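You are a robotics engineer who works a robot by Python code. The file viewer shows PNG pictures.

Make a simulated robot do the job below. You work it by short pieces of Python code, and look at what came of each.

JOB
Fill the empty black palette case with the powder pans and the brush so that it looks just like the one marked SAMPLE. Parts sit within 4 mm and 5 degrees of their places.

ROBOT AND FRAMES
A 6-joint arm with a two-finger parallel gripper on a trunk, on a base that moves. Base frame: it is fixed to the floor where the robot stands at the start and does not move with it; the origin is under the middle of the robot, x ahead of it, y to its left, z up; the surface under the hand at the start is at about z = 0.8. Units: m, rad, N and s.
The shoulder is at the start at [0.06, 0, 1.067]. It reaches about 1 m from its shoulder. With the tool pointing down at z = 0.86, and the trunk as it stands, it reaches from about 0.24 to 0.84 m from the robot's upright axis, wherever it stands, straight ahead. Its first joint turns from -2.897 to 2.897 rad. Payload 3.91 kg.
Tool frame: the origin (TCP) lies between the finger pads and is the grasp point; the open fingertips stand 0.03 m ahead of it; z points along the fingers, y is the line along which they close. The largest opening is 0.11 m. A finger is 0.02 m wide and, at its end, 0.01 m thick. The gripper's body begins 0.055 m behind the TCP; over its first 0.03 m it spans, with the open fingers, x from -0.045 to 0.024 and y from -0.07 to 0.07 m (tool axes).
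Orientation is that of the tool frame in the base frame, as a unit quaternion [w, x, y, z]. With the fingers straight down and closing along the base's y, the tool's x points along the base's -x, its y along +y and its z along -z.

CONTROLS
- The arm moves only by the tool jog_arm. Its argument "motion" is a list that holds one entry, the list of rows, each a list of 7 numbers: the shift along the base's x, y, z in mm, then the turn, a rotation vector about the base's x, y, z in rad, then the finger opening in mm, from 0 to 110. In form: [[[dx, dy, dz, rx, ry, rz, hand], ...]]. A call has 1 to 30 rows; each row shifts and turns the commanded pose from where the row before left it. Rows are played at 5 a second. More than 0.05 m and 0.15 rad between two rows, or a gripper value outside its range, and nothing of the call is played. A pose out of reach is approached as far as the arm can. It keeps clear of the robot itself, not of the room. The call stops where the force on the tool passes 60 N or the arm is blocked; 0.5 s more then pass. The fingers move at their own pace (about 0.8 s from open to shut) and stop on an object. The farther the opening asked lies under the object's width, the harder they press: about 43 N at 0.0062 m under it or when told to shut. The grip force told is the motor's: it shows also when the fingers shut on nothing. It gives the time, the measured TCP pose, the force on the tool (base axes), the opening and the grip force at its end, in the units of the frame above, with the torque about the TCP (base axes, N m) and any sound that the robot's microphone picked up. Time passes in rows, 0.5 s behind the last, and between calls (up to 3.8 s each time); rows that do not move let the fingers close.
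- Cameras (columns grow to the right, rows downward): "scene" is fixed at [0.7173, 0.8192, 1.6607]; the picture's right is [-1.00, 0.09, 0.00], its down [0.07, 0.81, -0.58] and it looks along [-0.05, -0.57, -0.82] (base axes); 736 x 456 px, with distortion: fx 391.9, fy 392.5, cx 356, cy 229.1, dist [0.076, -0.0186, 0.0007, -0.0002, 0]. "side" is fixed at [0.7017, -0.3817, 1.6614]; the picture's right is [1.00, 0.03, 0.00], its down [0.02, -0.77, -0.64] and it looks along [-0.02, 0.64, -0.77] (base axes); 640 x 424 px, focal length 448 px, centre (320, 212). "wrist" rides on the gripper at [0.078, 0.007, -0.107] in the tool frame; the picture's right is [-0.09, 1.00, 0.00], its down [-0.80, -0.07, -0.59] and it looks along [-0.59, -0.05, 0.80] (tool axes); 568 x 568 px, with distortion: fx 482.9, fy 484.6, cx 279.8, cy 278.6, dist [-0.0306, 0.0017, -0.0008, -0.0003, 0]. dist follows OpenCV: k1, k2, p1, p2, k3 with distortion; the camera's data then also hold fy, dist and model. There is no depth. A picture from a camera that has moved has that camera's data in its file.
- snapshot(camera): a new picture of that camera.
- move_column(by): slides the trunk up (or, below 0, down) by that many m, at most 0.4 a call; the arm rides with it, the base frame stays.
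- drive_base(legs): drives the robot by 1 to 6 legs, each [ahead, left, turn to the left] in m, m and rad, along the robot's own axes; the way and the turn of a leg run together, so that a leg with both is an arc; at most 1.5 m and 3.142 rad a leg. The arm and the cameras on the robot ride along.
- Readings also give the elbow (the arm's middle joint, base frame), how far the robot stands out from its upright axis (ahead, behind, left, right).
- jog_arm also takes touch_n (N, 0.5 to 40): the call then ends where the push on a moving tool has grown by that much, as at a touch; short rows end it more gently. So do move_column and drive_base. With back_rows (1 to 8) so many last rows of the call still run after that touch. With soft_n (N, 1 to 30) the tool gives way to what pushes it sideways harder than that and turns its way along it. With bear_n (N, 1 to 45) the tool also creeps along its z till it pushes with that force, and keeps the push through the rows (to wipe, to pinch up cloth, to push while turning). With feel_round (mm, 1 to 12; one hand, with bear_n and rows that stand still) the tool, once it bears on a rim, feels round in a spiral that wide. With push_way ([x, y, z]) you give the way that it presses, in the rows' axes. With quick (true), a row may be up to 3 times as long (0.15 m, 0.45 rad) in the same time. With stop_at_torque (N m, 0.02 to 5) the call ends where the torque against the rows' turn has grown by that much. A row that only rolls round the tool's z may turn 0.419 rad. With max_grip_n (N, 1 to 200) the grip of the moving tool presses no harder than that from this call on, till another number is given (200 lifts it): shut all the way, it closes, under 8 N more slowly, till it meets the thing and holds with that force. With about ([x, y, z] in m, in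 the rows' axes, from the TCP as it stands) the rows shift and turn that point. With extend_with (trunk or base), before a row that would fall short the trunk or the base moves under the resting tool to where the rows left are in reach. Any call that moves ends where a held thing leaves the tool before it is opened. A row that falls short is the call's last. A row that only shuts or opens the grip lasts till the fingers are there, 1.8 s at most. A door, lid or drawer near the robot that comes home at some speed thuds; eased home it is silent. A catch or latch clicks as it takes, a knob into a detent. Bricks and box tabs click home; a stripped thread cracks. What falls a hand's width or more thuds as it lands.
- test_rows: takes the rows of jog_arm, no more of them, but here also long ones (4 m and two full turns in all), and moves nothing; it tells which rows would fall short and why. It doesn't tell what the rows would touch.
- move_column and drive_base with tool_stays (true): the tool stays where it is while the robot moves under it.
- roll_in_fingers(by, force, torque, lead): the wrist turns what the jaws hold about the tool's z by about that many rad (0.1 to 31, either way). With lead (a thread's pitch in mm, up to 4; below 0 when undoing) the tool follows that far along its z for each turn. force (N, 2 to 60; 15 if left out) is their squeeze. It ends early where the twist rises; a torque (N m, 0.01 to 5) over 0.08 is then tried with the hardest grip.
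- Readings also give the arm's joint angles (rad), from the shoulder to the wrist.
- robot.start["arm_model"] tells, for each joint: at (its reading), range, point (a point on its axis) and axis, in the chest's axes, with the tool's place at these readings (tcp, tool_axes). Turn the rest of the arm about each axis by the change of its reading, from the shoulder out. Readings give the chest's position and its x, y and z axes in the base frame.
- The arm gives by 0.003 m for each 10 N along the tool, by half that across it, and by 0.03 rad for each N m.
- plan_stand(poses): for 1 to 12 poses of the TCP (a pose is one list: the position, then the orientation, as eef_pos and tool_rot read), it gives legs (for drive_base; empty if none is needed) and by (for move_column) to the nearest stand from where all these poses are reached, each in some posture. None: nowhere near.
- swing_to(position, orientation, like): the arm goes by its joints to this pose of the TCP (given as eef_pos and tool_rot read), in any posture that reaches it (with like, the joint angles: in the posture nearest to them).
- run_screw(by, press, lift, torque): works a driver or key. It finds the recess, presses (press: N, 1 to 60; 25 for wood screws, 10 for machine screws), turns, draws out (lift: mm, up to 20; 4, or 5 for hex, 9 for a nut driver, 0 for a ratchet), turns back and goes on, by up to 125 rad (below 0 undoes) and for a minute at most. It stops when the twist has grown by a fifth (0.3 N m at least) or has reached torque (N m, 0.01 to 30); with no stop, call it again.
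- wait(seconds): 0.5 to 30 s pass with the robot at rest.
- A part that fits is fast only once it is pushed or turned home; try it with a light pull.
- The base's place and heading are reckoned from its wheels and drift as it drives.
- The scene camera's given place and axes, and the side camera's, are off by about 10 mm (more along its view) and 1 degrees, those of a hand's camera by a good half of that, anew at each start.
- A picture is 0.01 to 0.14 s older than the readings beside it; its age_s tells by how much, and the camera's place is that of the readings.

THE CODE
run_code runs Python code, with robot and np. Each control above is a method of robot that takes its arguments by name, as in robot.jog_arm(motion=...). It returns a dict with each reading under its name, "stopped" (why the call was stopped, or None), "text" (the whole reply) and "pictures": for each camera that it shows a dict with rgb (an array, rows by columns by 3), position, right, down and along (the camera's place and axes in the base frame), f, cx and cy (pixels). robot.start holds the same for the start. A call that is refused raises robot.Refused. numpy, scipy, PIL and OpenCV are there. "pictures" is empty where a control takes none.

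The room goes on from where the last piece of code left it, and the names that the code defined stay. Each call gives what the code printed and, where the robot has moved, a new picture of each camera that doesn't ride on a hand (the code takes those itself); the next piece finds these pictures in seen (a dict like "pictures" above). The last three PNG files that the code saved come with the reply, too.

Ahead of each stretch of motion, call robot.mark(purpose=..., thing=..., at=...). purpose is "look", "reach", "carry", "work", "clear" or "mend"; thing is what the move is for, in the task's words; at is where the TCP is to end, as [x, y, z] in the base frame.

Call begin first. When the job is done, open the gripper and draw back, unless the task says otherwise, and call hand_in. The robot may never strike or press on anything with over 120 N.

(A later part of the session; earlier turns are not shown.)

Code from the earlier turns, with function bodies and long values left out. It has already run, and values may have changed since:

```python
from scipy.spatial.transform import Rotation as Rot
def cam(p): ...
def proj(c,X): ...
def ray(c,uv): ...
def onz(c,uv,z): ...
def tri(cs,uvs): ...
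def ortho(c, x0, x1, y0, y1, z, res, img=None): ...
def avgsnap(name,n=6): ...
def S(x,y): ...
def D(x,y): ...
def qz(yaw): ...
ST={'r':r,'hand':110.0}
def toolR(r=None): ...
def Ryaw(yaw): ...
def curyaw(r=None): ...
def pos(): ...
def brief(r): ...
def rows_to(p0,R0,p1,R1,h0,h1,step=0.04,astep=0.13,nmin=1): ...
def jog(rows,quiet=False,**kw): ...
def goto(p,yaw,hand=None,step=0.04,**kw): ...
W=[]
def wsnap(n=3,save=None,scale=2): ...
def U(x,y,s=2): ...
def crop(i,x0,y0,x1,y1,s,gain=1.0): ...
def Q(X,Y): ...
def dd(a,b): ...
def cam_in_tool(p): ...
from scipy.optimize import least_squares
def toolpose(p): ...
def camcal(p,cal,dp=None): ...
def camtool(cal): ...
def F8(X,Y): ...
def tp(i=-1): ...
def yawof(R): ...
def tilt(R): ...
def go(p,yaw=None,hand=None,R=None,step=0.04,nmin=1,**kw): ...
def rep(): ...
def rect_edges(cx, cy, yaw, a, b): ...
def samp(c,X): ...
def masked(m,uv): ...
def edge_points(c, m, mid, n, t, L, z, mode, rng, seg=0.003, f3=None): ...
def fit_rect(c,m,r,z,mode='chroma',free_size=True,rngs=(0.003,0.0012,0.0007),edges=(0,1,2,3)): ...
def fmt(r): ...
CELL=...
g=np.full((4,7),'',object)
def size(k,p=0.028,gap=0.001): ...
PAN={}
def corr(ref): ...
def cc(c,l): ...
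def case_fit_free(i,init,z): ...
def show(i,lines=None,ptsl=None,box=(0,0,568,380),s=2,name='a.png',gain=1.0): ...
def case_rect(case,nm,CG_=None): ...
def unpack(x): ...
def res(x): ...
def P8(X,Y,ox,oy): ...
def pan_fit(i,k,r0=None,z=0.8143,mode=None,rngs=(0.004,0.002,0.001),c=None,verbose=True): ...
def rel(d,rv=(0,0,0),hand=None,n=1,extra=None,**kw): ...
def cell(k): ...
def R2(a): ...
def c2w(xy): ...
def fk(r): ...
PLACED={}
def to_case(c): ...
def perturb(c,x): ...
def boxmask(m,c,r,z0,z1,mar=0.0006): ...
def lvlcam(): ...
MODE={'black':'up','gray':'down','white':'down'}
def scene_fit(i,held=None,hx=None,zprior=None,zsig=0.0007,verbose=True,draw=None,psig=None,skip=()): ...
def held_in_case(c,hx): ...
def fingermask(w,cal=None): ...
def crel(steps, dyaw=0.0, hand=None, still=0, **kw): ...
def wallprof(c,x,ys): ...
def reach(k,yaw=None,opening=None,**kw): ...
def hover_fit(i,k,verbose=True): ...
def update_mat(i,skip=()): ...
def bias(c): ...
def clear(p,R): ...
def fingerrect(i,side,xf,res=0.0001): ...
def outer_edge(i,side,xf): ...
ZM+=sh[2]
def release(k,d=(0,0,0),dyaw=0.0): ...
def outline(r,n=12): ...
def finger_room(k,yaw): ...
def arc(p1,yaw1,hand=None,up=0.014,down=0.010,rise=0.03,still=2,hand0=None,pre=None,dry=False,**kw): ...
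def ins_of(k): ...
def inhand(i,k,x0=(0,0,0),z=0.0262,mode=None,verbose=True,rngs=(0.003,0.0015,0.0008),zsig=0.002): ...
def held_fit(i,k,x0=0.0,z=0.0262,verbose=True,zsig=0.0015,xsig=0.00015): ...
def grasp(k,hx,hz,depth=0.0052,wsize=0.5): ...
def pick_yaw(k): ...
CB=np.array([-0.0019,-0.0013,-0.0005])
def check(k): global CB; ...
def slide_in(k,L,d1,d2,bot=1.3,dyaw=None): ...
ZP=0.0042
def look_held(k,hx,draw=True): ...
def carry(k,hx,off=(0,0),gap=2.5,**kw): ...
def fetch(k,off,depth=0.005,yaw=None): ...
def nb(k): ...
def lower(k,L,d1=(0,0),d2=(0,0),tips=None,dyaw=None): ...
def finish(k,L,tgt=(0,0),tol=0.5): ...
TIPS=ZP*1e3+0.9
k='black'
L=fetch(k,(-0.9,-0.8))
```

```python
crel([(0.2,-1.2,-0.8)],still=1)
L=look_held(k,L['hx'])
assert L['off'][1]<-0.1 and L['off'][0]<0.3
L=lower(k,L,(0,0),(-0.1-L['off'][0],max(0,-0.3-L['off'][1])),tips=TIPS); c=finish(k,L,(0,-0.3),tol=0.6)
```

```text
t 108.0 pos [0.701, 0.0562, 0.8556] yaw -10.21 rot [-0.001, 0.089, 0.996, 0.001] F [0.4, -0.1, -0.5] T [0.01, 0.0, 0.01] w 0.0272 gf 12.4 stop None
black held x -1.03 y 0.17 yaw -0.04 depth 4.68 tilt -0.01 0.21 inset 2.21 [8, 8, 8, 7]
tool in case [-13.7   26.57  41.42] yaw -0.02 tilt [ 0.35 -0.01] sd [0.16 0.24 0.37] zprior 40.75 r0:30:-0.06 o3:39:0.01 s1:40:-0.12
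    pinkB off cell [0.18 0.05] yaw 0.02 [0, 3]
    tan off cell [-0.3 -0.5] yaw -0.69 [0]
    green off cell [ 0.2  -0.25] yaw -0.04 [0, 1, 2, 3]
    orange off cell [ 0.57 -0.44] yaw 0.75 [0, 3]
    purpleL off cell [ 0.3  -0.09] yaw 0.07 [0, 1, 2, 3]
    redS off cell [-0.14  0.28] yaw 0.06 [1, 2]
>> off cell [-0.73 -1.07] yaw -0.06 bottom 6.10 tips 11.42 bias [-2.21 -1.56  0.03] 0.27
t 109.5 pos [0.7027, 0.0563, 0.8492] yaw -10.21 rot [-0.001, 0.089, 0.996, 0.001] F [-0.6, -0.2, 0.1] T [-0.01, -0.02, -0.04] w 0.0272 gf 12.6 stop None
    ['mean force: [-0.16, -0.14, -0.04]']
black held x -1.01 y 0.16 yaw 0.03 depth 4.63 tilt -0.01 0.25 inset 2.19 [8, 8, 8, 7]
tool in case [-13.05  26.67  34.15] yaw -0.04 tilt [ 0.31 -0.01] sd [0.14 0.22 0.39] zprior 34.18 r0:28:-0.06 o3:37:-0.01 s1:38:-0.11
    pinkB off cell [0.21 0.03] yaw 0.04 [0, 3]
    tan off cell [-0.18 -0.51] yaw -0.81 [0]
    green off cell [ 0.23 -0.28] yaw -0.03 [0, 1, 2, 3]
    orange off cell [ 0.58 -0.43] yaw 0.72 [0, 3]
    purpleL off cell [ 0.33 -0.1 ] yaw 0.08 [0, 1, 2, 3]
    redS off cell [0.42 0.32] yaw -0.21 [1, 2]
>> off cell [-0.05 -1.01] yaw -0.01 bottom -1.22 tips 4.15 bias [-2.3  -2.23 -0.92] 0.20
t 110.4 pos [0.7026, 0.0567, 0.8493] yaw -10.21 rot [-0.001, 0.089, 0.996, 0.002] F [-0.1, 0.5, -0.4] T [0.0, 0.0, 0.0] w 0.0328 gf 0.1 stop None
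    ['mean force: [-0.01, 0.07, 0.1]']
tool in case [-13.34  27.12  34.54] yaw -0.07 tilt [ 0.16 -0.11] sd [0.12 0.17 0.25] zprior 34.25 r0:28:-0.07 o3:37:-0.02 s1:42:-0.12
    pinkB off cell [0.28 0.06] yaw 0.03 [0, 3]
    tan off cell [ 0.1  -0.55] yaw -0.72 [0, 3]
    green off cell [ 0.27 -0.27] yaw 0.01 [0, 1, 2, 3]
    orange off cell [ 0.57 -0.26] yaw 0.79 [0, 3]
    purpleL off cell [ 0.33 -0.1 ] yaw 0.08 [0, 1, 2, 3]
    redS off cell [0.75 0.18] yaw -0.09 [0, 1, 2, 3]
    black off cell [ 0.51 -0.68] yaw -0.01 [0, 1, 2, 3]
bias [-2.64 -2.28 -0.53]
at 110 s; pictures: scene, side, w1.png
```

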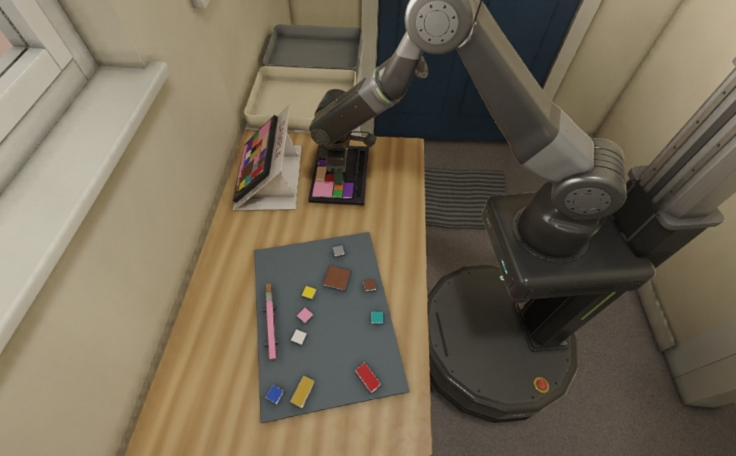

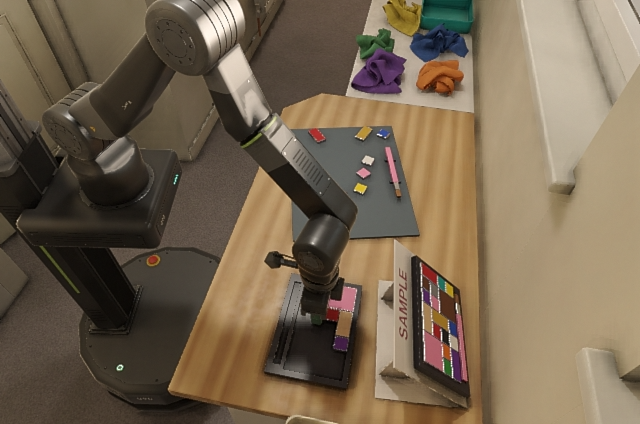

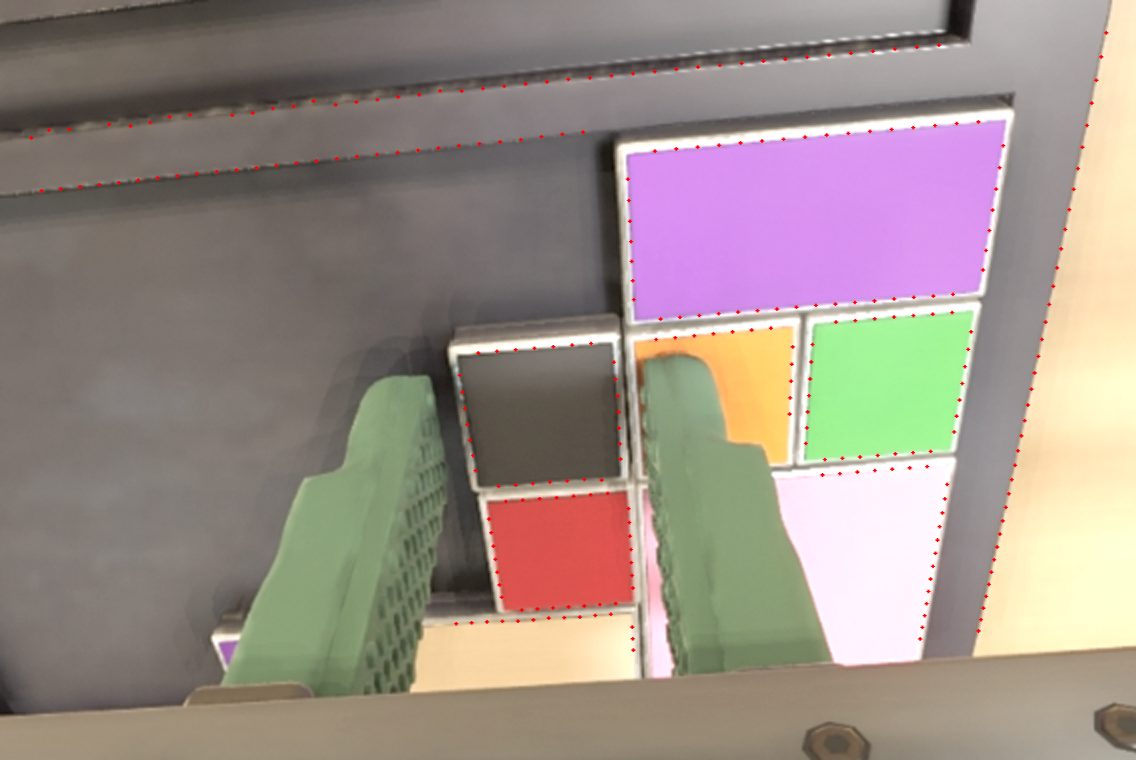

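```python
TIPS=ZP*1e3+1.1
CB[1]=-0.0017
k='gold'; nb(k); L=fetch(k,(-1.1,-1.3))
```

```text
{'far tan': ([0.1, -0.55], -0.72), 'left redS': ([0.75, 0.18], -0.09), 'left black': ([0.51, -0.68], -0.01)}
gold [(59.9, 7.6)]
t 115.1 pos [0.8165, 0.6208, 0.8581] yaw 59.84 rot [-0.002, -0.499, 0.867, 0.002] F [0.0, 0.5, 0.9] T [-0.01, 0.02, -0.02] w 0.0358 gf 0.0 stop None
    ['mean force: [0.15, 0.21, 0.16]']
tool [0.8166 0.621  0.8583] yaw 59.92 tilt [0.15 0.4 ] | minus cmd [-2.06 -0.44 -0.65] [0.15 0.4  0.02] | eef-tool [-0.09 -0.15 -0.15]
gold under hand x -0.73 y -0.57 yaw -0.38 depth -10.45 [7, 7, 16, 16] res 0.026 | flat x -0.0007 y -0.0006 yaw -0.36 a 52.92 b 24.93
height over the pan: by size 40.15, by pose 40.45
t 117.4 pos [0.818, 0.6192, 0.8425] yaw 59.84 rot [-0.003, -0.499, 0.867, 0.0] F [0.6, 0.4, 1.4] T [0.03, -0.04, 0.01] w 0.0267 gf 12.6 stop None
    ['mean force: [-0.11, 0.3, 0.3]']
tool [0.8176 0.6209 0.8423] yaw 59.72 tilt [-0.1   0.23] | minus cmd [-1.19  0.39 -1.  ] [-0.1   0.23  0.2 ] | eef-tool [ 0.37 -1.72  0.2 ]
gold held x 0.42 y 0.11 yaw -0.28 depth 4.85 tilt -0.00 -0.00 inset 2.29 [8, 8, 19, 19]
t 122.3 pos [0.7084, 0.0261, 0.8561] yaw -9.64 rot [-0.004, 0.084, 0.996, 0.001] F [-0.2, -0.5, 0.4] T [0.01, -0.01, 0.01] w 0.0267 gf 12.5 stop None
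    ['mean force: [-0.06, 0.02, -0.32]']
gold held x 0.50 y 0.07 yaw -0.20 depth 4.42 tilt 0.02 0.12 inset 2.34 [8, 8, 19, 19]
tool in case [-2.2  -1.61 41.  ] yaw 0.49 tilt [0.31 0.47] sd [0.13 0.16 0.16] zprior 41.53 r0:38:-0.31 r1:7:0.05 r2:18:0.18 o2:10:-0.08 o3:6:0.02 s1:9:-0.53
    pinkB off cell [ 0.33 -0.02] yaw -0.01 [0, 1, 2, 3]
    tan off cell [-0.26 -0.22] yaw -0.68 [1, 2]
    purpleS off cell [-0.1  -0.84] yaw -0.30 [1, 3]
    green off cell [ 0.39 -0.23] yaw 0.03 [0, 1, 2]
    orange off cell [ 0.61 -0.17] yaw 0.74 [0, 1, 2, 3]
    purpleL off cell [ 0.55 -0.05] yaw 0.13 [0, 1, 2]
    redS off cell [0.75 0.16] yaw -0.13 [3]
    black off cell [ 0.51 -0.74] yaw 0.07 [0, 1, 3]
>> off cell [-1.96 -1.36] yaw 0.29 bottom 5.42 tips 11.00 bias [-3.06 -1.78 -1.14] 0.43
at 122 s; pictures: scene, side, w0.png, w2.png, w1.png
```

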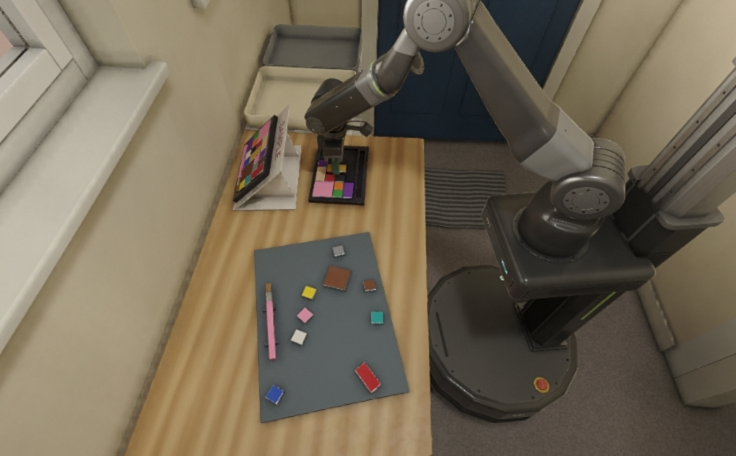

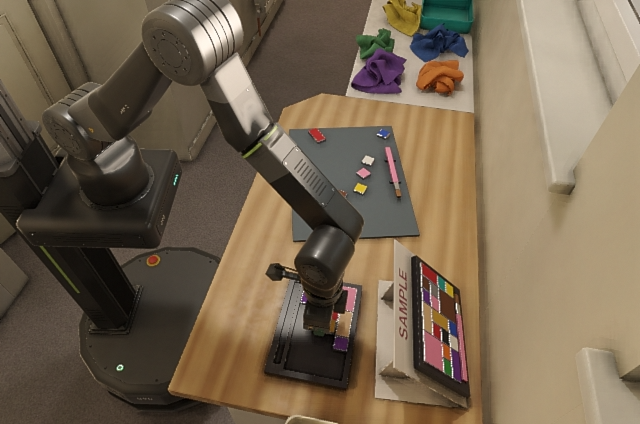

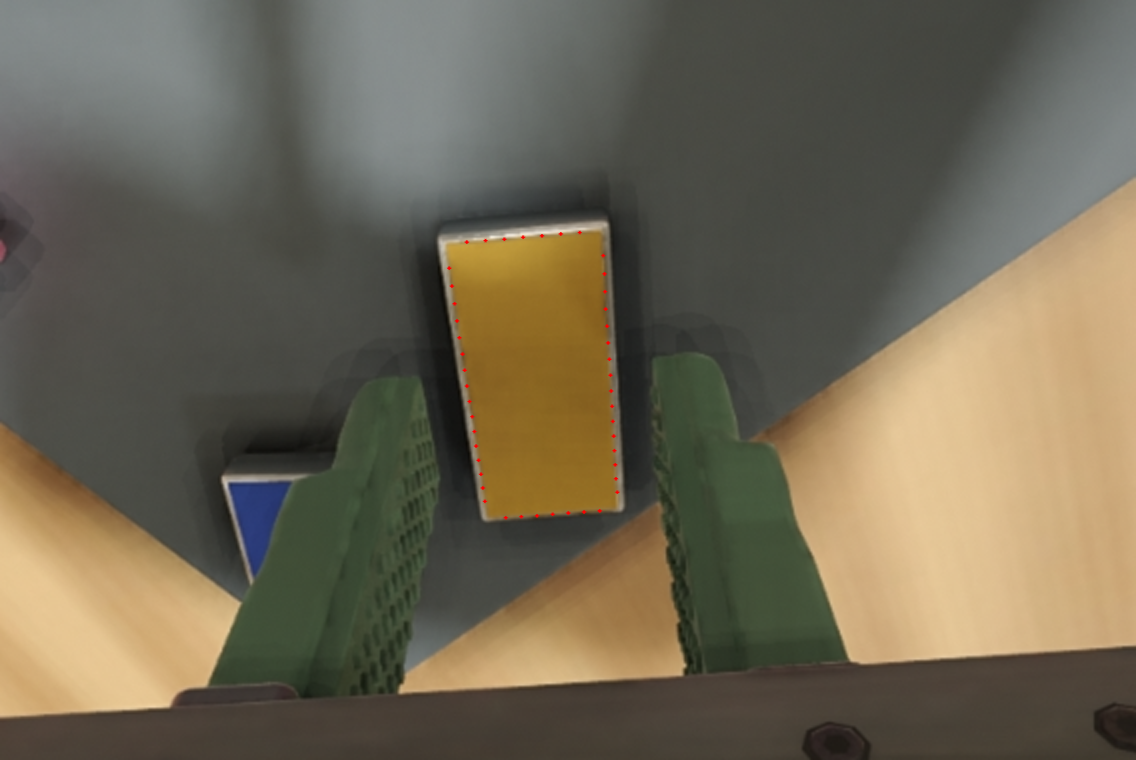

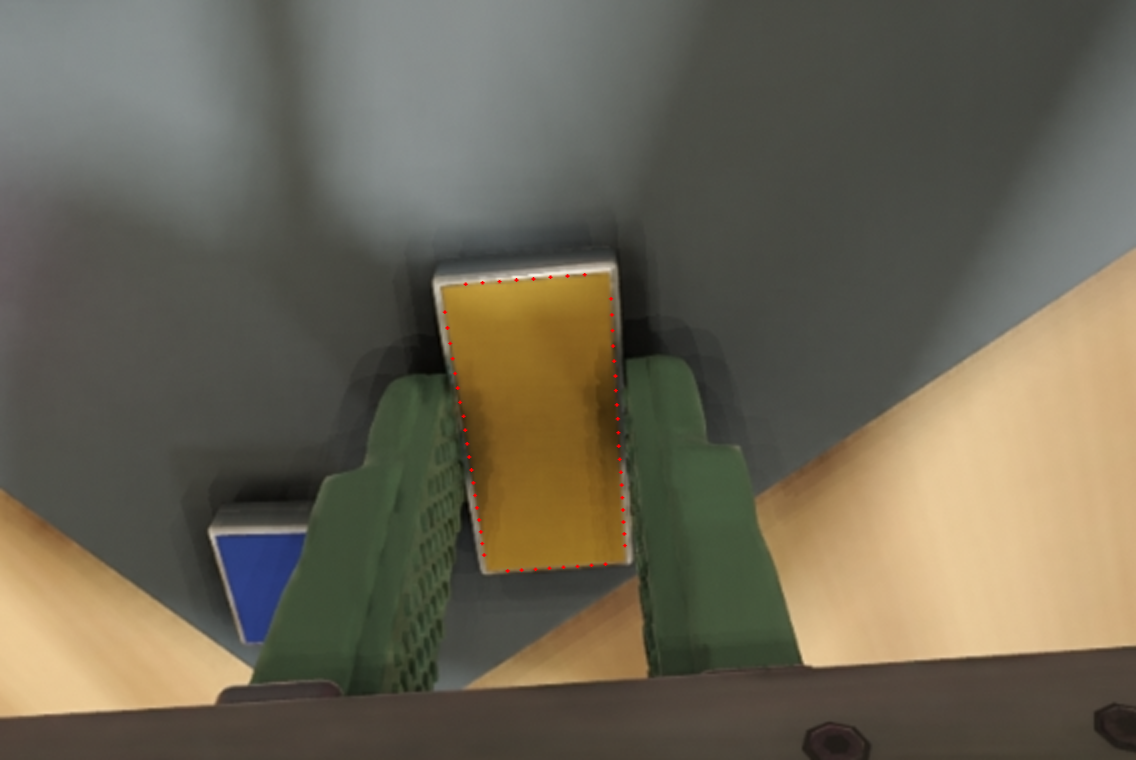

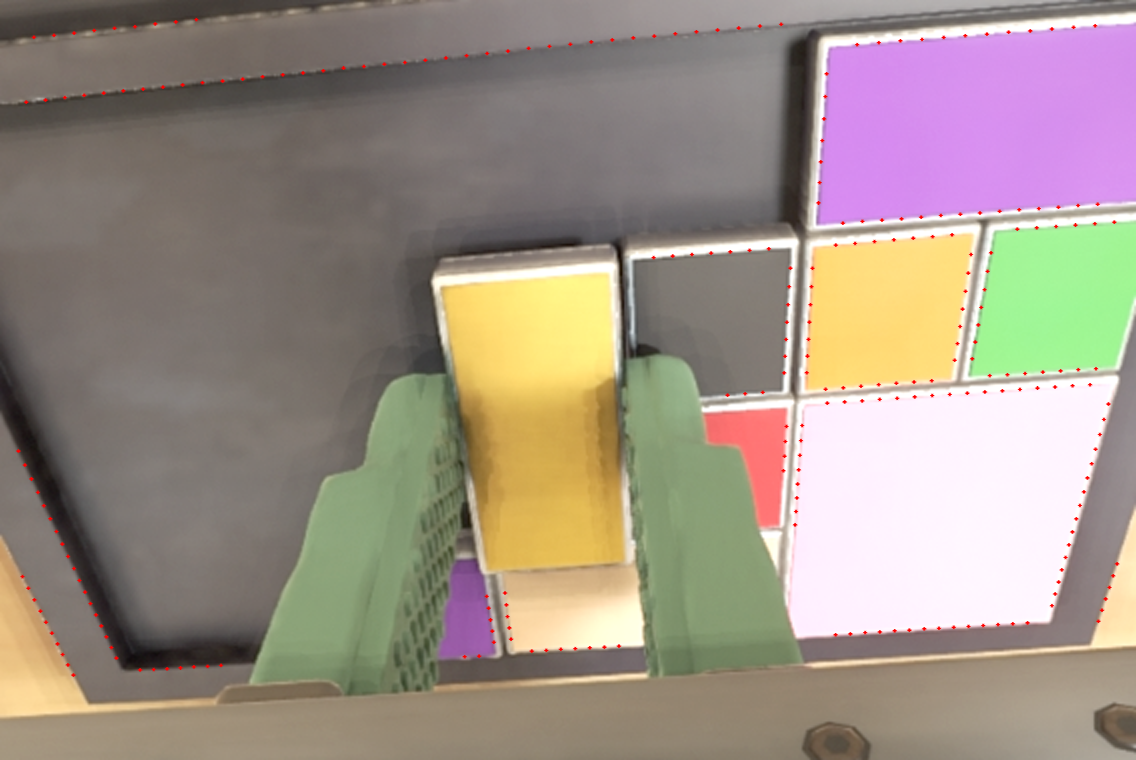

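```python
L=lower(k,L,(0.9,0.3),(0.8,0.8),tips=TIPS); c=finish(k,L,(-0.1,-0.4),tol=0.6)
```

```text
t 123.9 pos [0.7109, 0.0273, 0.8501] yaw -9.64 rot [-0.004, 0.084, 0.996, 0.001] F [-0.5, -0.5, -0.5] T [0.01, 0.03, -0.02] w 0.0267 gf 12.2 stop None
    ['mean force: [0.18, 0.24, 0.17]']
gold held x 0.56 y 0.07 yaw -0.19 depth 4.31 tilt 0.03 0.08 inset 2.31 [8, 8, 19, 19]
tool in case [ 0.16 -0.36 35.86] yaw 0.35 tilt [0.31 0.49] sd [0.12 0.18 0.17] zprior 35.56 r0:31:-0.09 r2:14:0.17 o2:6:-0.06 o3:3:-0.05
    pinkB off cell [ 0.32 -0.01] yaw -0.16 [0, 1, 2, 3]
    tan off cell [ 0.1  -0.27] yaw -0.67 [2]
    purpleS off cell [-0.07 -0.86] yaw -0.28 [3]
    green off cell [ 0.43 -0.1 ] yaw 0.00 [0, 1, 2]
    orange off cell [ 0.59 -0.04] yaw 0.63 [0, 1, 2, 3]
    purpleL off cell [0.53 0.14] yaw 0.10 [0, 1, 2]
    redS off cell [0.75 0.21] yaw -0.20 [3]
    black off cell [ 0.43 -0.65] yaw 0.08 [0, 1, 3]
>> off cell [ 0.45 -0.12] yaw 0.16 bottom 0.17 tips 5.86 bias [-2.39 -1.75 -0.58] 0.58
t 124.7 pos [0.7109, 0.0275, 0.8502] yaw -10.21 rot [-0.004, 0.089, 0.996, 0.0] F [0.3, -0.1, 0.1] T [0.01, -0.04, 0.03] w 0.0327 gf 0.0 stop None
    ['mean force: [-0.15, -0.12, -0.09]']
tool in case [ 0.15 -0.04 36.17] yaw -0.14 tilt [0.3  0.78] sd [0.11 0.28 0.18] zprior 35.66 r0:30:-0.10 r2:14:0.28 o2:6:-0.01 o3:3:0.01
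    pinkB off cell [0.33 0.14] yaw -0.06 [0, 1, 2, 3]
    tan off cell [ 0.05 -0.2 ] yaw -0.52 [0, 2]
    purpleS off cell [-0.07 -0.8 ] yaw -0.35 [3]
    green off cell [0.41 0.08] yaw -0.02 [0, 1, 2]
    orange off cell [0.6  0.11] yaw 0.63 [0, 1, 2, 3]
    purpleL off cell [0.52 0.3 ] yaw 0.11 [0, 1, 2]
    black off cell [ 0.48 -0.34] yaw 0.02 [0, 1, 2, 3]
    gold off cell [0.38 0.05] yaw -0.07 [0, 1, 2, 3]
bias [-2.34 -1.43 -0.27]
at 125 s; pictures: scene, side, w1.png
```

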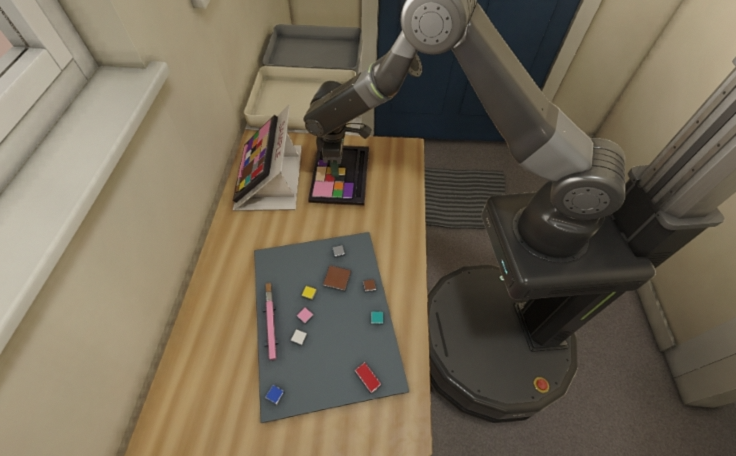

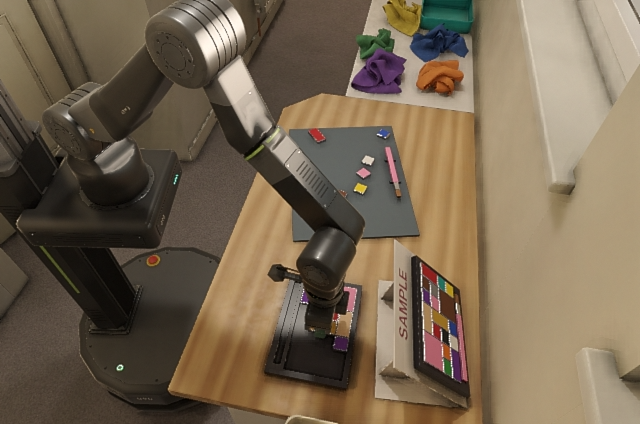

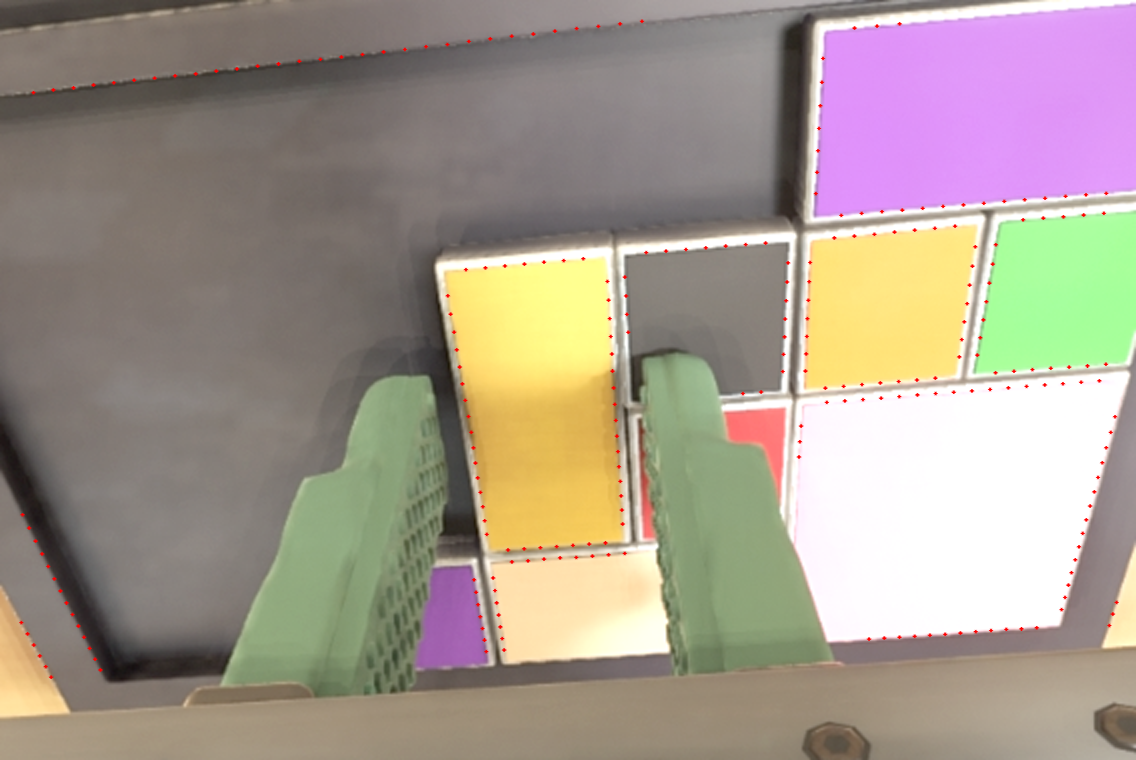

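```python
CB=np.array([-0.0023,-0.0016,-0.0005])
k='pinkS'; nb(k); L=fetch(k,(-1.0,-0.9))
```

```text
{'far purpleS': ([-0.07, -1.06], -0.3), 'left gold': ([0.38, 0.05], -0.07)}
pinkS [(-47.2, 6.9), (42.8, 16.1)]
t 129.1 pos [0.8099, 0.4586, 0.8577] yaw -46.67 rot [-0.001, 0.396, 0.918, 0.0] F [0.5, -0.7, -0.5] T [-0.02, -0.03, 0.03] w 0.0357 gf 0.0 stop None
    ['mean force: [0.18, -0.04, 0.04]']
tool [0.81   0.4577 0.8577] yaw -46.69 tilt [-0.04  0.2 ] | minus cmd [-1.6  -3.22 -1.24] [-0.04  0.2   0.48] | eef-tool [-0.1   0.86  0.04]
pinkS under hand x -1.20 y 0.82 yaw -0.29 depth -9.74 [7, 7, 7, 7] res 0.015 | flat x -0.0009 y 0.0008 yaw -0.30 a 25.27 b 25.10
height over the pan: by size 39.44, by pose 40.12
t 131.1 pos [0.8108, 0.4601, 0.8426] yaw -47.29 rot [-0.001, 0.401, 0.916, 0.003] F [0.3, -0.6, 1.6] T [0.0, 0.02, -0.02] w 0.0267 gf 11.0 stop None
    ['mean force: [0.05, 0.23, 0.36]']
tool [0.8102 0.461  0.8426] yaw -47.19 tilt [ 0.28 -0.04] | minus cmd [-1.28 -1.23 -1.21] [ 0.28 -0.04  0.27] | eef-tool [ 0.6  -0.93 -0.02]
pinkS held x -0.51 y 0.02 yaw 0.05 depth 4.94 tilt 0.01 0.01 inset 2.00 [8, 8, 8, 8]
t 135.8 pos [0.7185, -0.002, 0.856] yaw -10.21 rot [-0.004, 0.089, 0.996, 0.001] F [0.7, 0.0, 0.5] T [-0.03, -0.03, -0.01] w 0.0266 gf 12.4 stop None
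    ['mean force: [-0.12, -0.2, -0.16]']
pinkS held x -0.45 y 0.10 yaw 0.13 depth 4.93 tilt 0.05 -0.14 inset 2.17 [8, 8, 8, 8]
tool in case [ 13.22 -28.25  41.93] yaw -0.10 tilt [0.57 0.61] sd [0.19 0.21 0.17] zprior 40.68 r2:33:0.17 o1:35:0.21 o2:28:-0.03
    pinkB off cell [0.23 0.28] yaw -0.03 [0, 1, 2]
    tan off cell [-0.05 -0.15] yaw -0.16 [0, 1, 3]
    purpleS off cell [-0.23 -0.41] yaw -0.57 [1, 2]
    orange off cell [0.43 0.3 ] yaw 0.80 [0, 1, 2]
    purpleL off cell [0.23 0.37] yaw 0.03 [1, 2]
    redS off cell [0.29 0.59] yaw -0.18 [0, 1, 2, 3]
    black off cell [ 0.35 -0.27] yaw -0.10 [0, 1, 2, 3]
    gold off cell [0.44 0.06] yaw -0.20 [0, 2, 3]
>> off cell [-1.57  0.16] yaw 0.03 bottom 6.86 tips 11.93 bias [-2.47 -0.89 -0.34] 0.18
at 136 s; pictures: scene, side, w0.png, w2.png, w1.png
```

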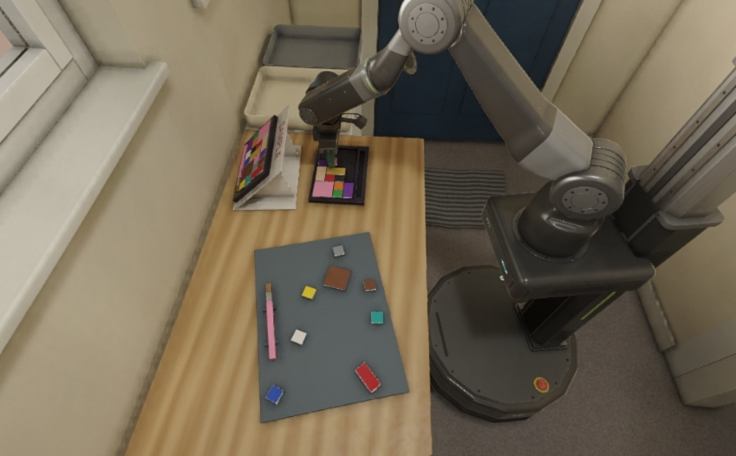

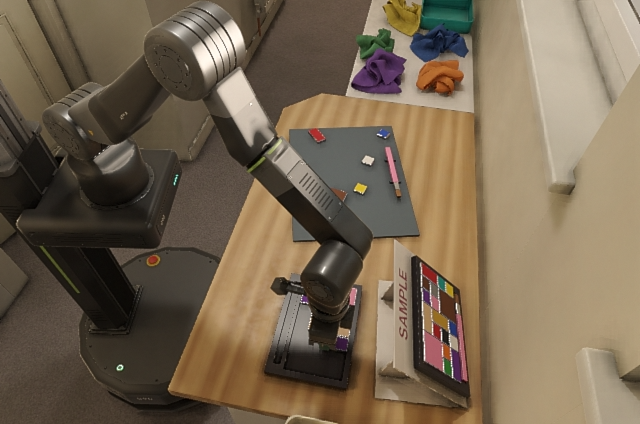

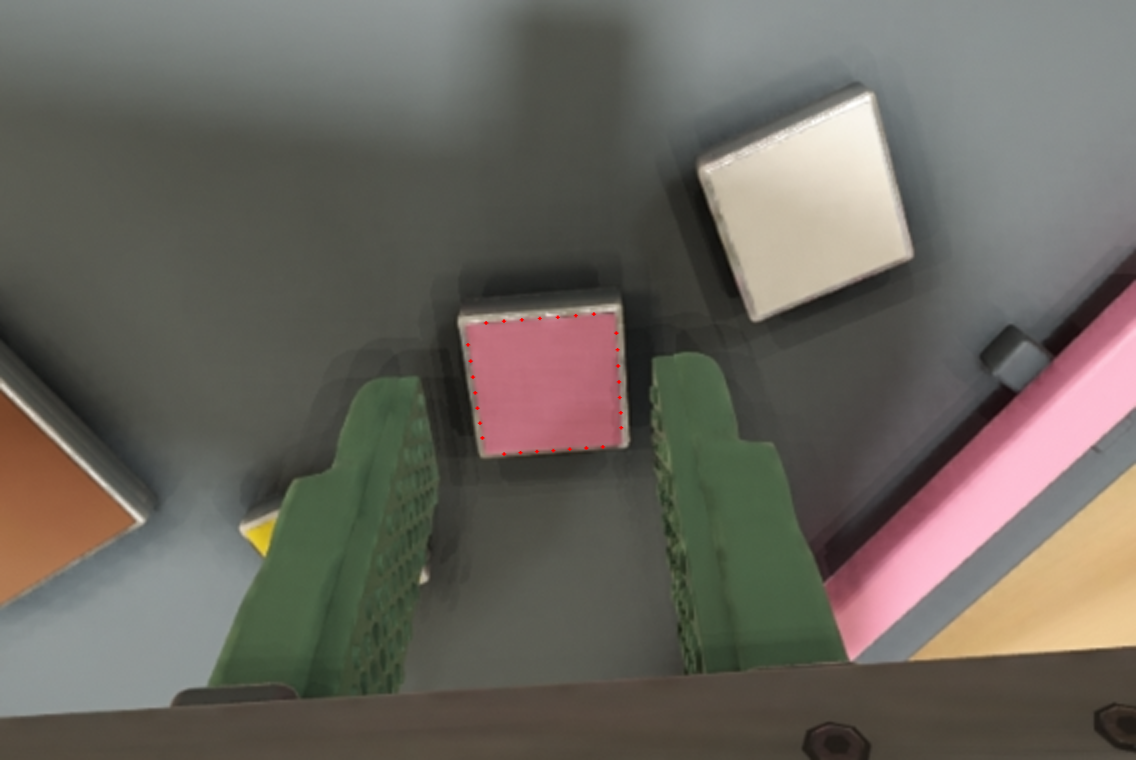

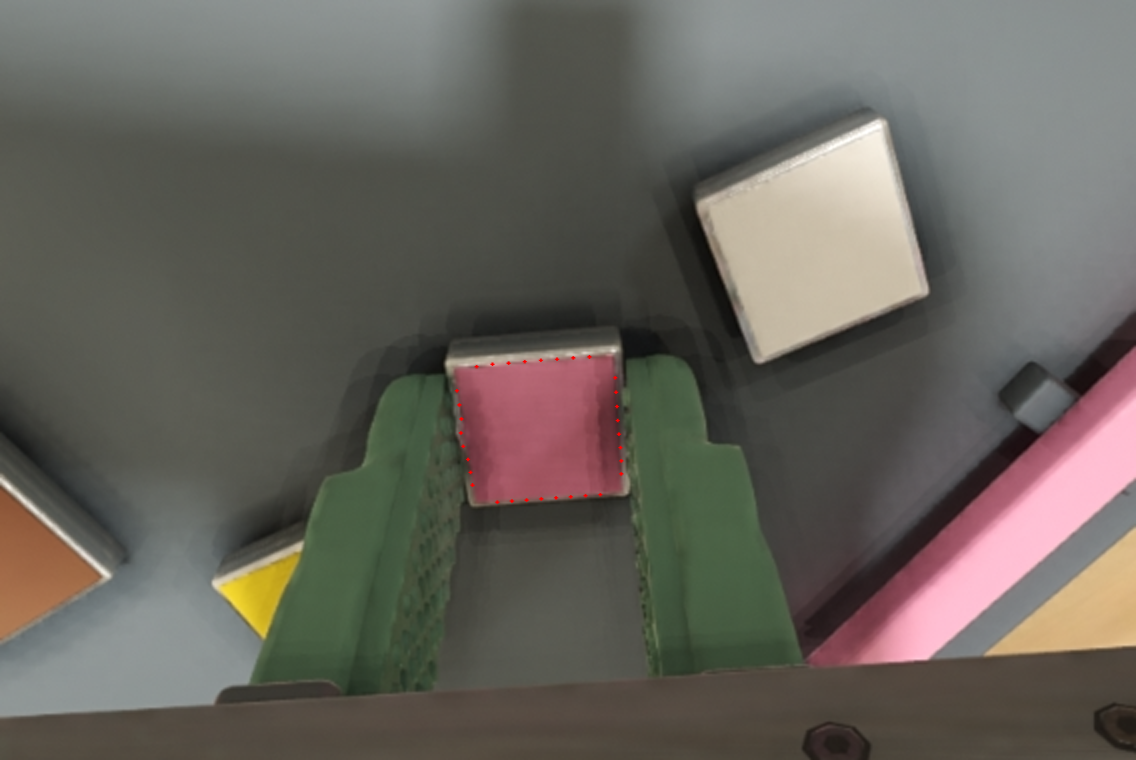

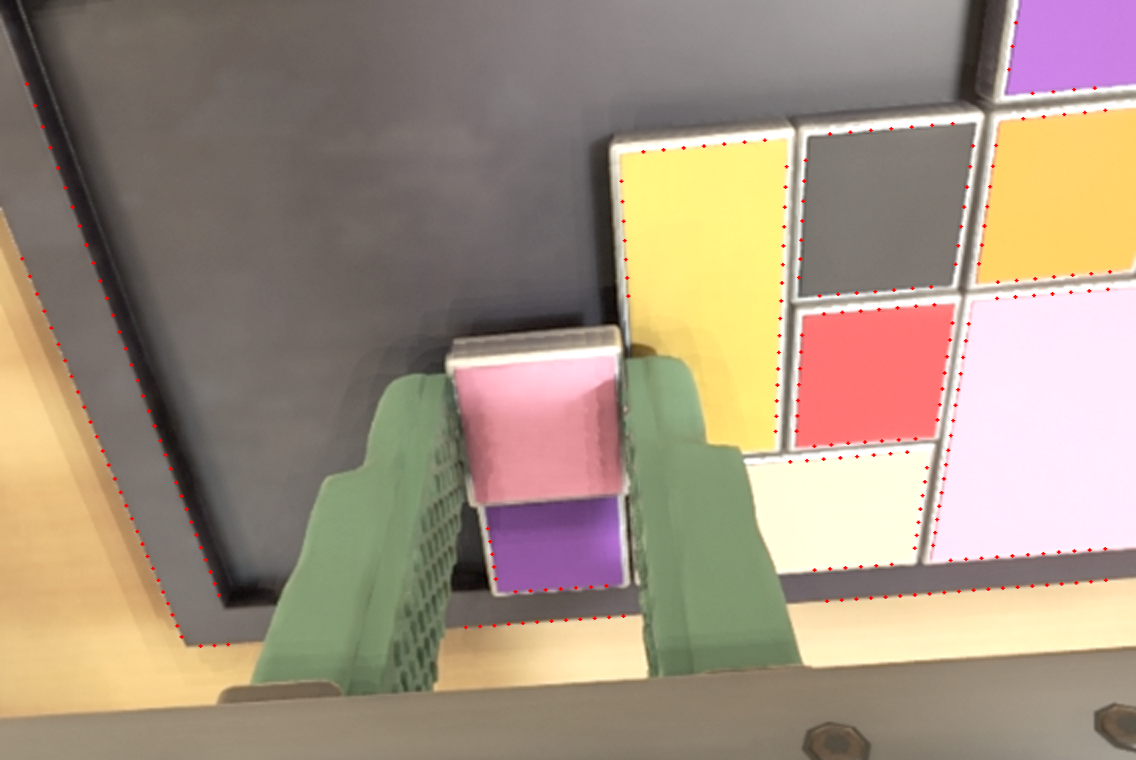

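```python
L=lower(k,L,(0.6,-0.3),(0.7,0.3),tips=TIPS); c=finish(k,L,(0,0),tol=0.6)
```

```text
t 137.3 pos [0.7196, -0.0032, 0.8493] yaw -10.21 rot [-0.004, 0.089, 0.996, 0.001] F [-0.1, -0.1, 0.0] T [-0.01, -0.01, -0.01] w 0.0266 gf 13.2 stop None
    ['mean force: [-0.91, -0.06, 0.03]']
pinkS held x -0.41 y 0.09 yaw 0.13 depth 4.82 tilt 0.04 -0.13 inset 2.14 [8, 8, 8, 8]
tool in case [ 15.25 -28.49  34.93] yaw -0.09 tilt [0.5  0.72] sd [0.17 0.2  0.16] zprior 34.53 r2:30:0.18 o1:35:0.15 o2:25:-0.07
    pinkB off cell [0.17 0.3 ] yaw -0.09 [0, 1, 2]
    tan off cell [-0.13 -0.08] yaw -0.12 [0, 1, 3]
    purpleS off cell [-0.17 -0.25] yaw -0.13 [1, 2]
    orange off cell [0.37 0.36] yaw 0.84 [0, 1, 2]
    purpleL off cell [0.21 0.47] yaw -0.01 [1, 2]
    redS off cell [0.23 0.67] yaw -0.22 [0, 1, 2, 3]
    black off cell [ 0.31 -0.19] yaw -0.19 [0, 1, 2, 3]
    gold off cell [0.42 0.14] yaw -0.22 [0, 2, 3]
>> off cell [ 0.45 -0.12] yaw 0.04 bottom -0.25 tips 4.93 bias [-1.8  -1.25 -0.71] 0.22
t 137.9 pos [0.7193, -0.0028, 0.8494] yaw -10.21 rot [-0.001, 0.089, 0.996, 0.001] F [0.6, -0.5, 0.1] T [0.0, -0.01, 0.0] w 0.0329 gf 0.1 stop None
    ['mean force: [-0.2, -0.21, 0.07]']
tool in case [ 14.72 -28.08  35.24] yaw -0.12 tilt [0.54 0.15] sd [0.19 0.27 0.21] zprior 34.65 r2:30:0.19 o1:32:0.19 o2:25:0.04
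    pinkB off cell [0.1  0.55] yaw -0.07 [0, 1, 2]
    tan off cell [-0.15  0.08] yaw -0.17 [0, 1, 3]
    purpleS off cell [-0.03 -0.23] yaw -0.25 [0, 1, 2, 3]
    orange off cell [0.24 0.56] yaw 0.85 [0, 1, 2]
    purpleL off cell [0.06 0.67] yaw -0.04 [1, 2]
    redS off cell [0.14 0.84] yaw -0.22 [0, 1, 2, 3]
    black off cell [ 0.17 -0.01] yaw -0.18 [0, 1, 2, 3]
    gold off cell [0.24 0.3 ] yaw -0.16 [0, 2, 3]
    pinkS off cell [0.45 0.2 ] yaw -0.22 [0, 1, 2, 3]
bias [-2.24 -0.76 -0.4 ]
at 138 s; pictures: scene, side, w1.png
```

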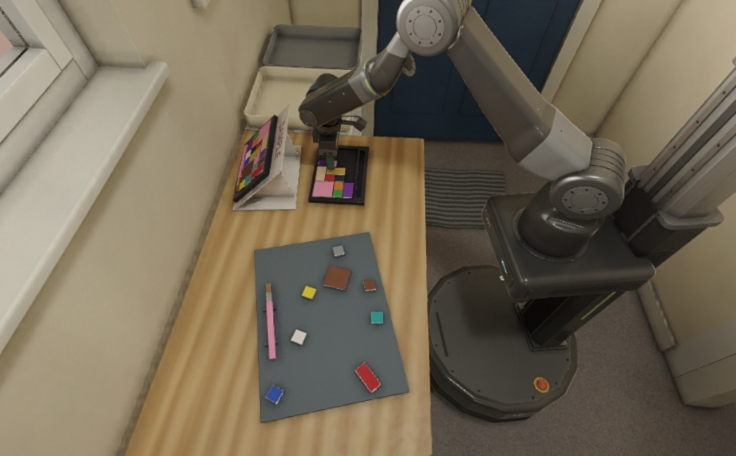

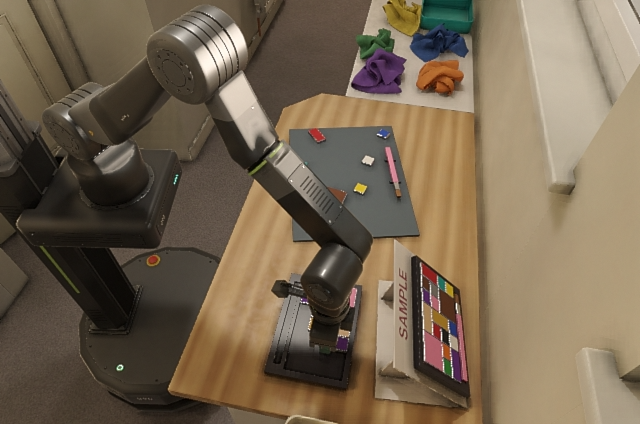

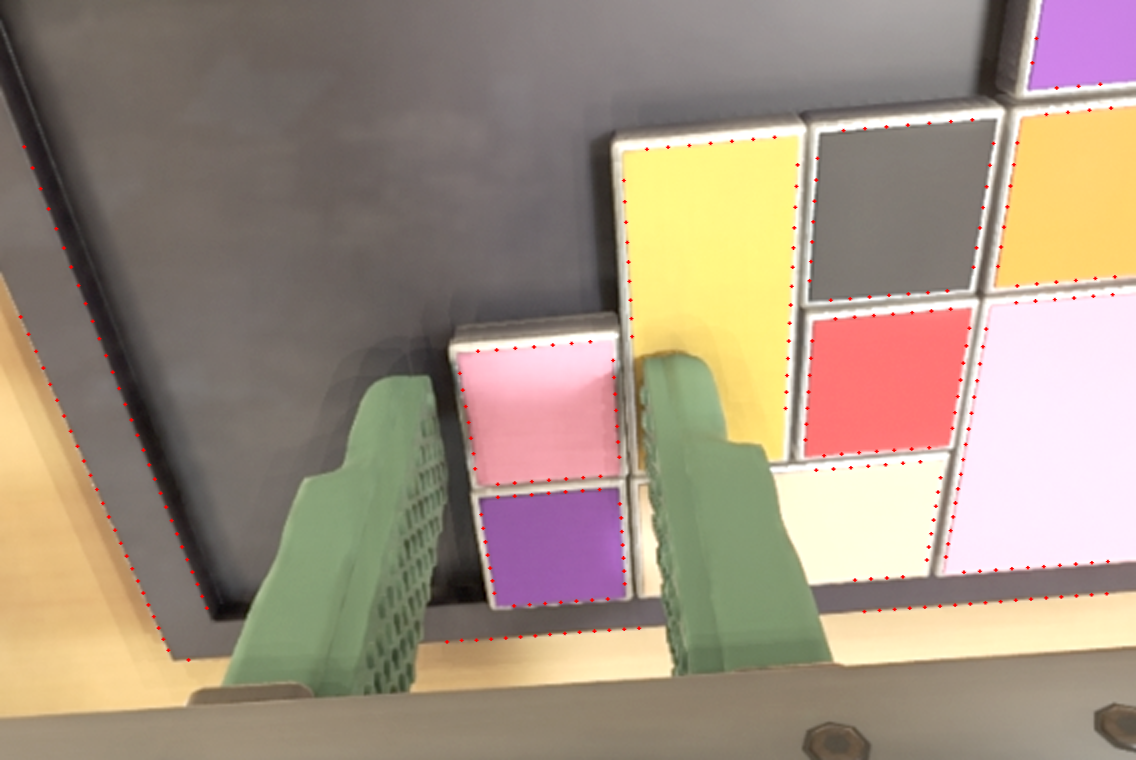

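```python
def ins_of(k): return -0.00025 if MODE.get(k)=='down' else (0.002 if k in('pinkB','tan','pinkS') else 0.00215)
def zoff(k,j): return -0.0006 if MODE.get(k)=='down' else (-0.0003 if j==0 else 0)
def inhand(i,k,x0=(0,0,0),z=0.0262,mode=None,verbose=True,rngs=(0.003,0.0015,0.0008),zsig=0.002):
    c=lvlcam(); c['rgb']=W[i]['rgb']
    a,b=size(k); mode=mode or MODE.get(k,'chroma'); ins=ins_of(k)
    m=fingermask(max(W[i]['w'],b+0.0003))
    r_,EP,e=fit_rect(c,m,[*x0,a-ins,b-ins],-z+zoff(k,1),mode,rngs=rngs)
    def f(x):
        Rm=Rot.from_rotvec([x[4],x[5],x[2]]).as_matrix(); o=np.array([x[0],x[1],x[3]]); cc_=dict(c); cc_['t']=Rm.T@(c['t']-o); cc_['R']=c['R']@Rm
        E=rect_edges(0,0,0,a-ins,b-ins)
        return np.concatenate([((onz(cc_,EP[j],zoff(k,j))[:,:2]-E[j][0])@E[j][1])/0.0001 for j in range(4) if len(EP[j])]+[x[4:6]/0.005,[(x[3]+z)/zsig],(x[:2]-r_[:2])/0.01])
    s=least_squares(f,[r_[0],r_[1],r_[2],-z,0,0],x_scale=[1e-3,1e-3,.02,1e-3,.02,.02],loss='soft_l1'); x=s.x
    dep=(0.03+x[3]-0.0003)
    if verbose: print(k,'under hand x %.2f y %.2f yaw %.2f depth %.2f'%(x[0]*1e3,x[1]*1e3,np.degrees(x[2]),dep*1e3),[len(a) for a in EP],'res %.3f'%(np.median(np.abs(s.fun))*.1),'| flat',fmt(r_))
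    return x,dep,EP
def held_fit(i,k,x0=0.0,z=0.0262,verbose=True,zsig=0.0015,xsig=0.00015):
    c=lvlcam(); c['rgb']=W[i]['rgb']; a,b=size(k); mode=MODE.get(k,'chroma'); ins=ins_of(k)
    x=np.array([x0,0.0,-0.001,-z,0,0,ins]); zz=[zoff(k,j) for j in range(4)]
    for rx,ry in [(0.0025 if xsig>0.0003 else 0.0012,0.0007),(0.001,0.0005),(0.0005,0.0005)]:
        def loc(x):
            Rm=Rot.from_rotvec([x[4],x[5],x[2]]).as_matrix(); o=np.array([x[0],x[1],x[3]]); d=dict(c); d['t']=Rm.T@(c['t']-o); d['R']=c['R']@Rm; return d
        E=rect_edges(0,0,0,a-ins,b-ins)
        EP=[edge_points(loc(x),None,*E[j],zz[j],mode,rx if j<2 else ry,seg=0.0025) for j in range(4)]
        sy=0.0002 if mode!='down' else 0.0006
        def f(x):
            d=loc(x); E=rect_edges(0,0,0,a-x[6],b-x[6])
            return np.concatenate([((onz(d,EP[j],zz[j])[:,:2]-E[j][0])@E[j][1])/(0.00015 if j<2 else sy) for j in range(4) if len(EP[j])]+[x[4:6]/0.005,[(x[3]+z)/zsig,x[1]/0.0002,(x[0]-x0)/xsig,(x[6]-ins)/0.00015]])
        s=least_squares(f,x,x_scale=[1e-3,1e-3,.02,1e-3,.02,.02,1e-3],loss='soft_l1',f_scale=2); x=s.x
    if verbose: print(k,'held x %.2f y %.2f yaw %.2f depth %.2f tilt %.2f %.2f inset %.2f'%(x[0]*1e3,x[1]*1e3,np.degrees(x[2]),(0.0297+x[3])*1e3,*np.degrees(x[4:6]),x[6]*1e3),[len(a) for a in EP])
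    return x,EP
# refine the white pan's place from the last picture over the small pink pan
j=[n for n,p in enumerate(W) if abs(p['eef'][0]-0.8099)<1e-4][0]
r_,_=pan_fit(j,'white',z=ZM-0.0005,rngs=(0.004,0.003,0.0015,0.0008)); print(fmt(PAN['white'])); PAN['white'][:3]=r_[:3]
k='white'; nb(k); i=reach(k,pick_yaw(k)); hx,hz=hover_fit(i,k); update_mat(i,skip=[k])
```

```text
white x 0.8238 y 0.5076 yaw -26.92 a 27.17 b 27.29 [8, 8, 8, 8] 0.064 z by size 0.8186
x 0.8247 y 0.5084 yaw -23.21 a 27.00 b 27.00
{'far black': ([0.17, -0.01], -0.18), 'left purpleL': ([0.06, 0.67], -0.04)}
white [(-26.9, 22.5), (63.1, 16.8)]
t 142.7 pos [0.8239, 0.5073, 0.8565] yaw -26.60 rot [0.001, 0.23, 0.973, 0.002] F [-0.2, 0.4, -0.5] T [0.01, 0.03, -0.02] w 0.0359 gf 0.0 stop None
    ['mean force: [0.02, 0.26, 0.02]']
tool [0.8241 0.5085 0.8565] yaw -26.61 tilt [ 0.23 -0.09] | minus cmd [-1.22 -0.39 -2.36] [ 0.22 -0.09  0.31] | eef-tool [-0.24 -1.23 -0.04]
white under hand x -1.09 y 0.90 yaw -0.56 depth -8.39 [8, 8, 8, 8] res 0.035 | flat x -0.0005 y 0.0008 yaw -0.46 a 27.05 b 27.54
height over the pan: by size 38.09, by pose 39.35
  mat yellow [-0.   1.5] -0.0
at 143 s; pictures: scene, side, w1.png
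```

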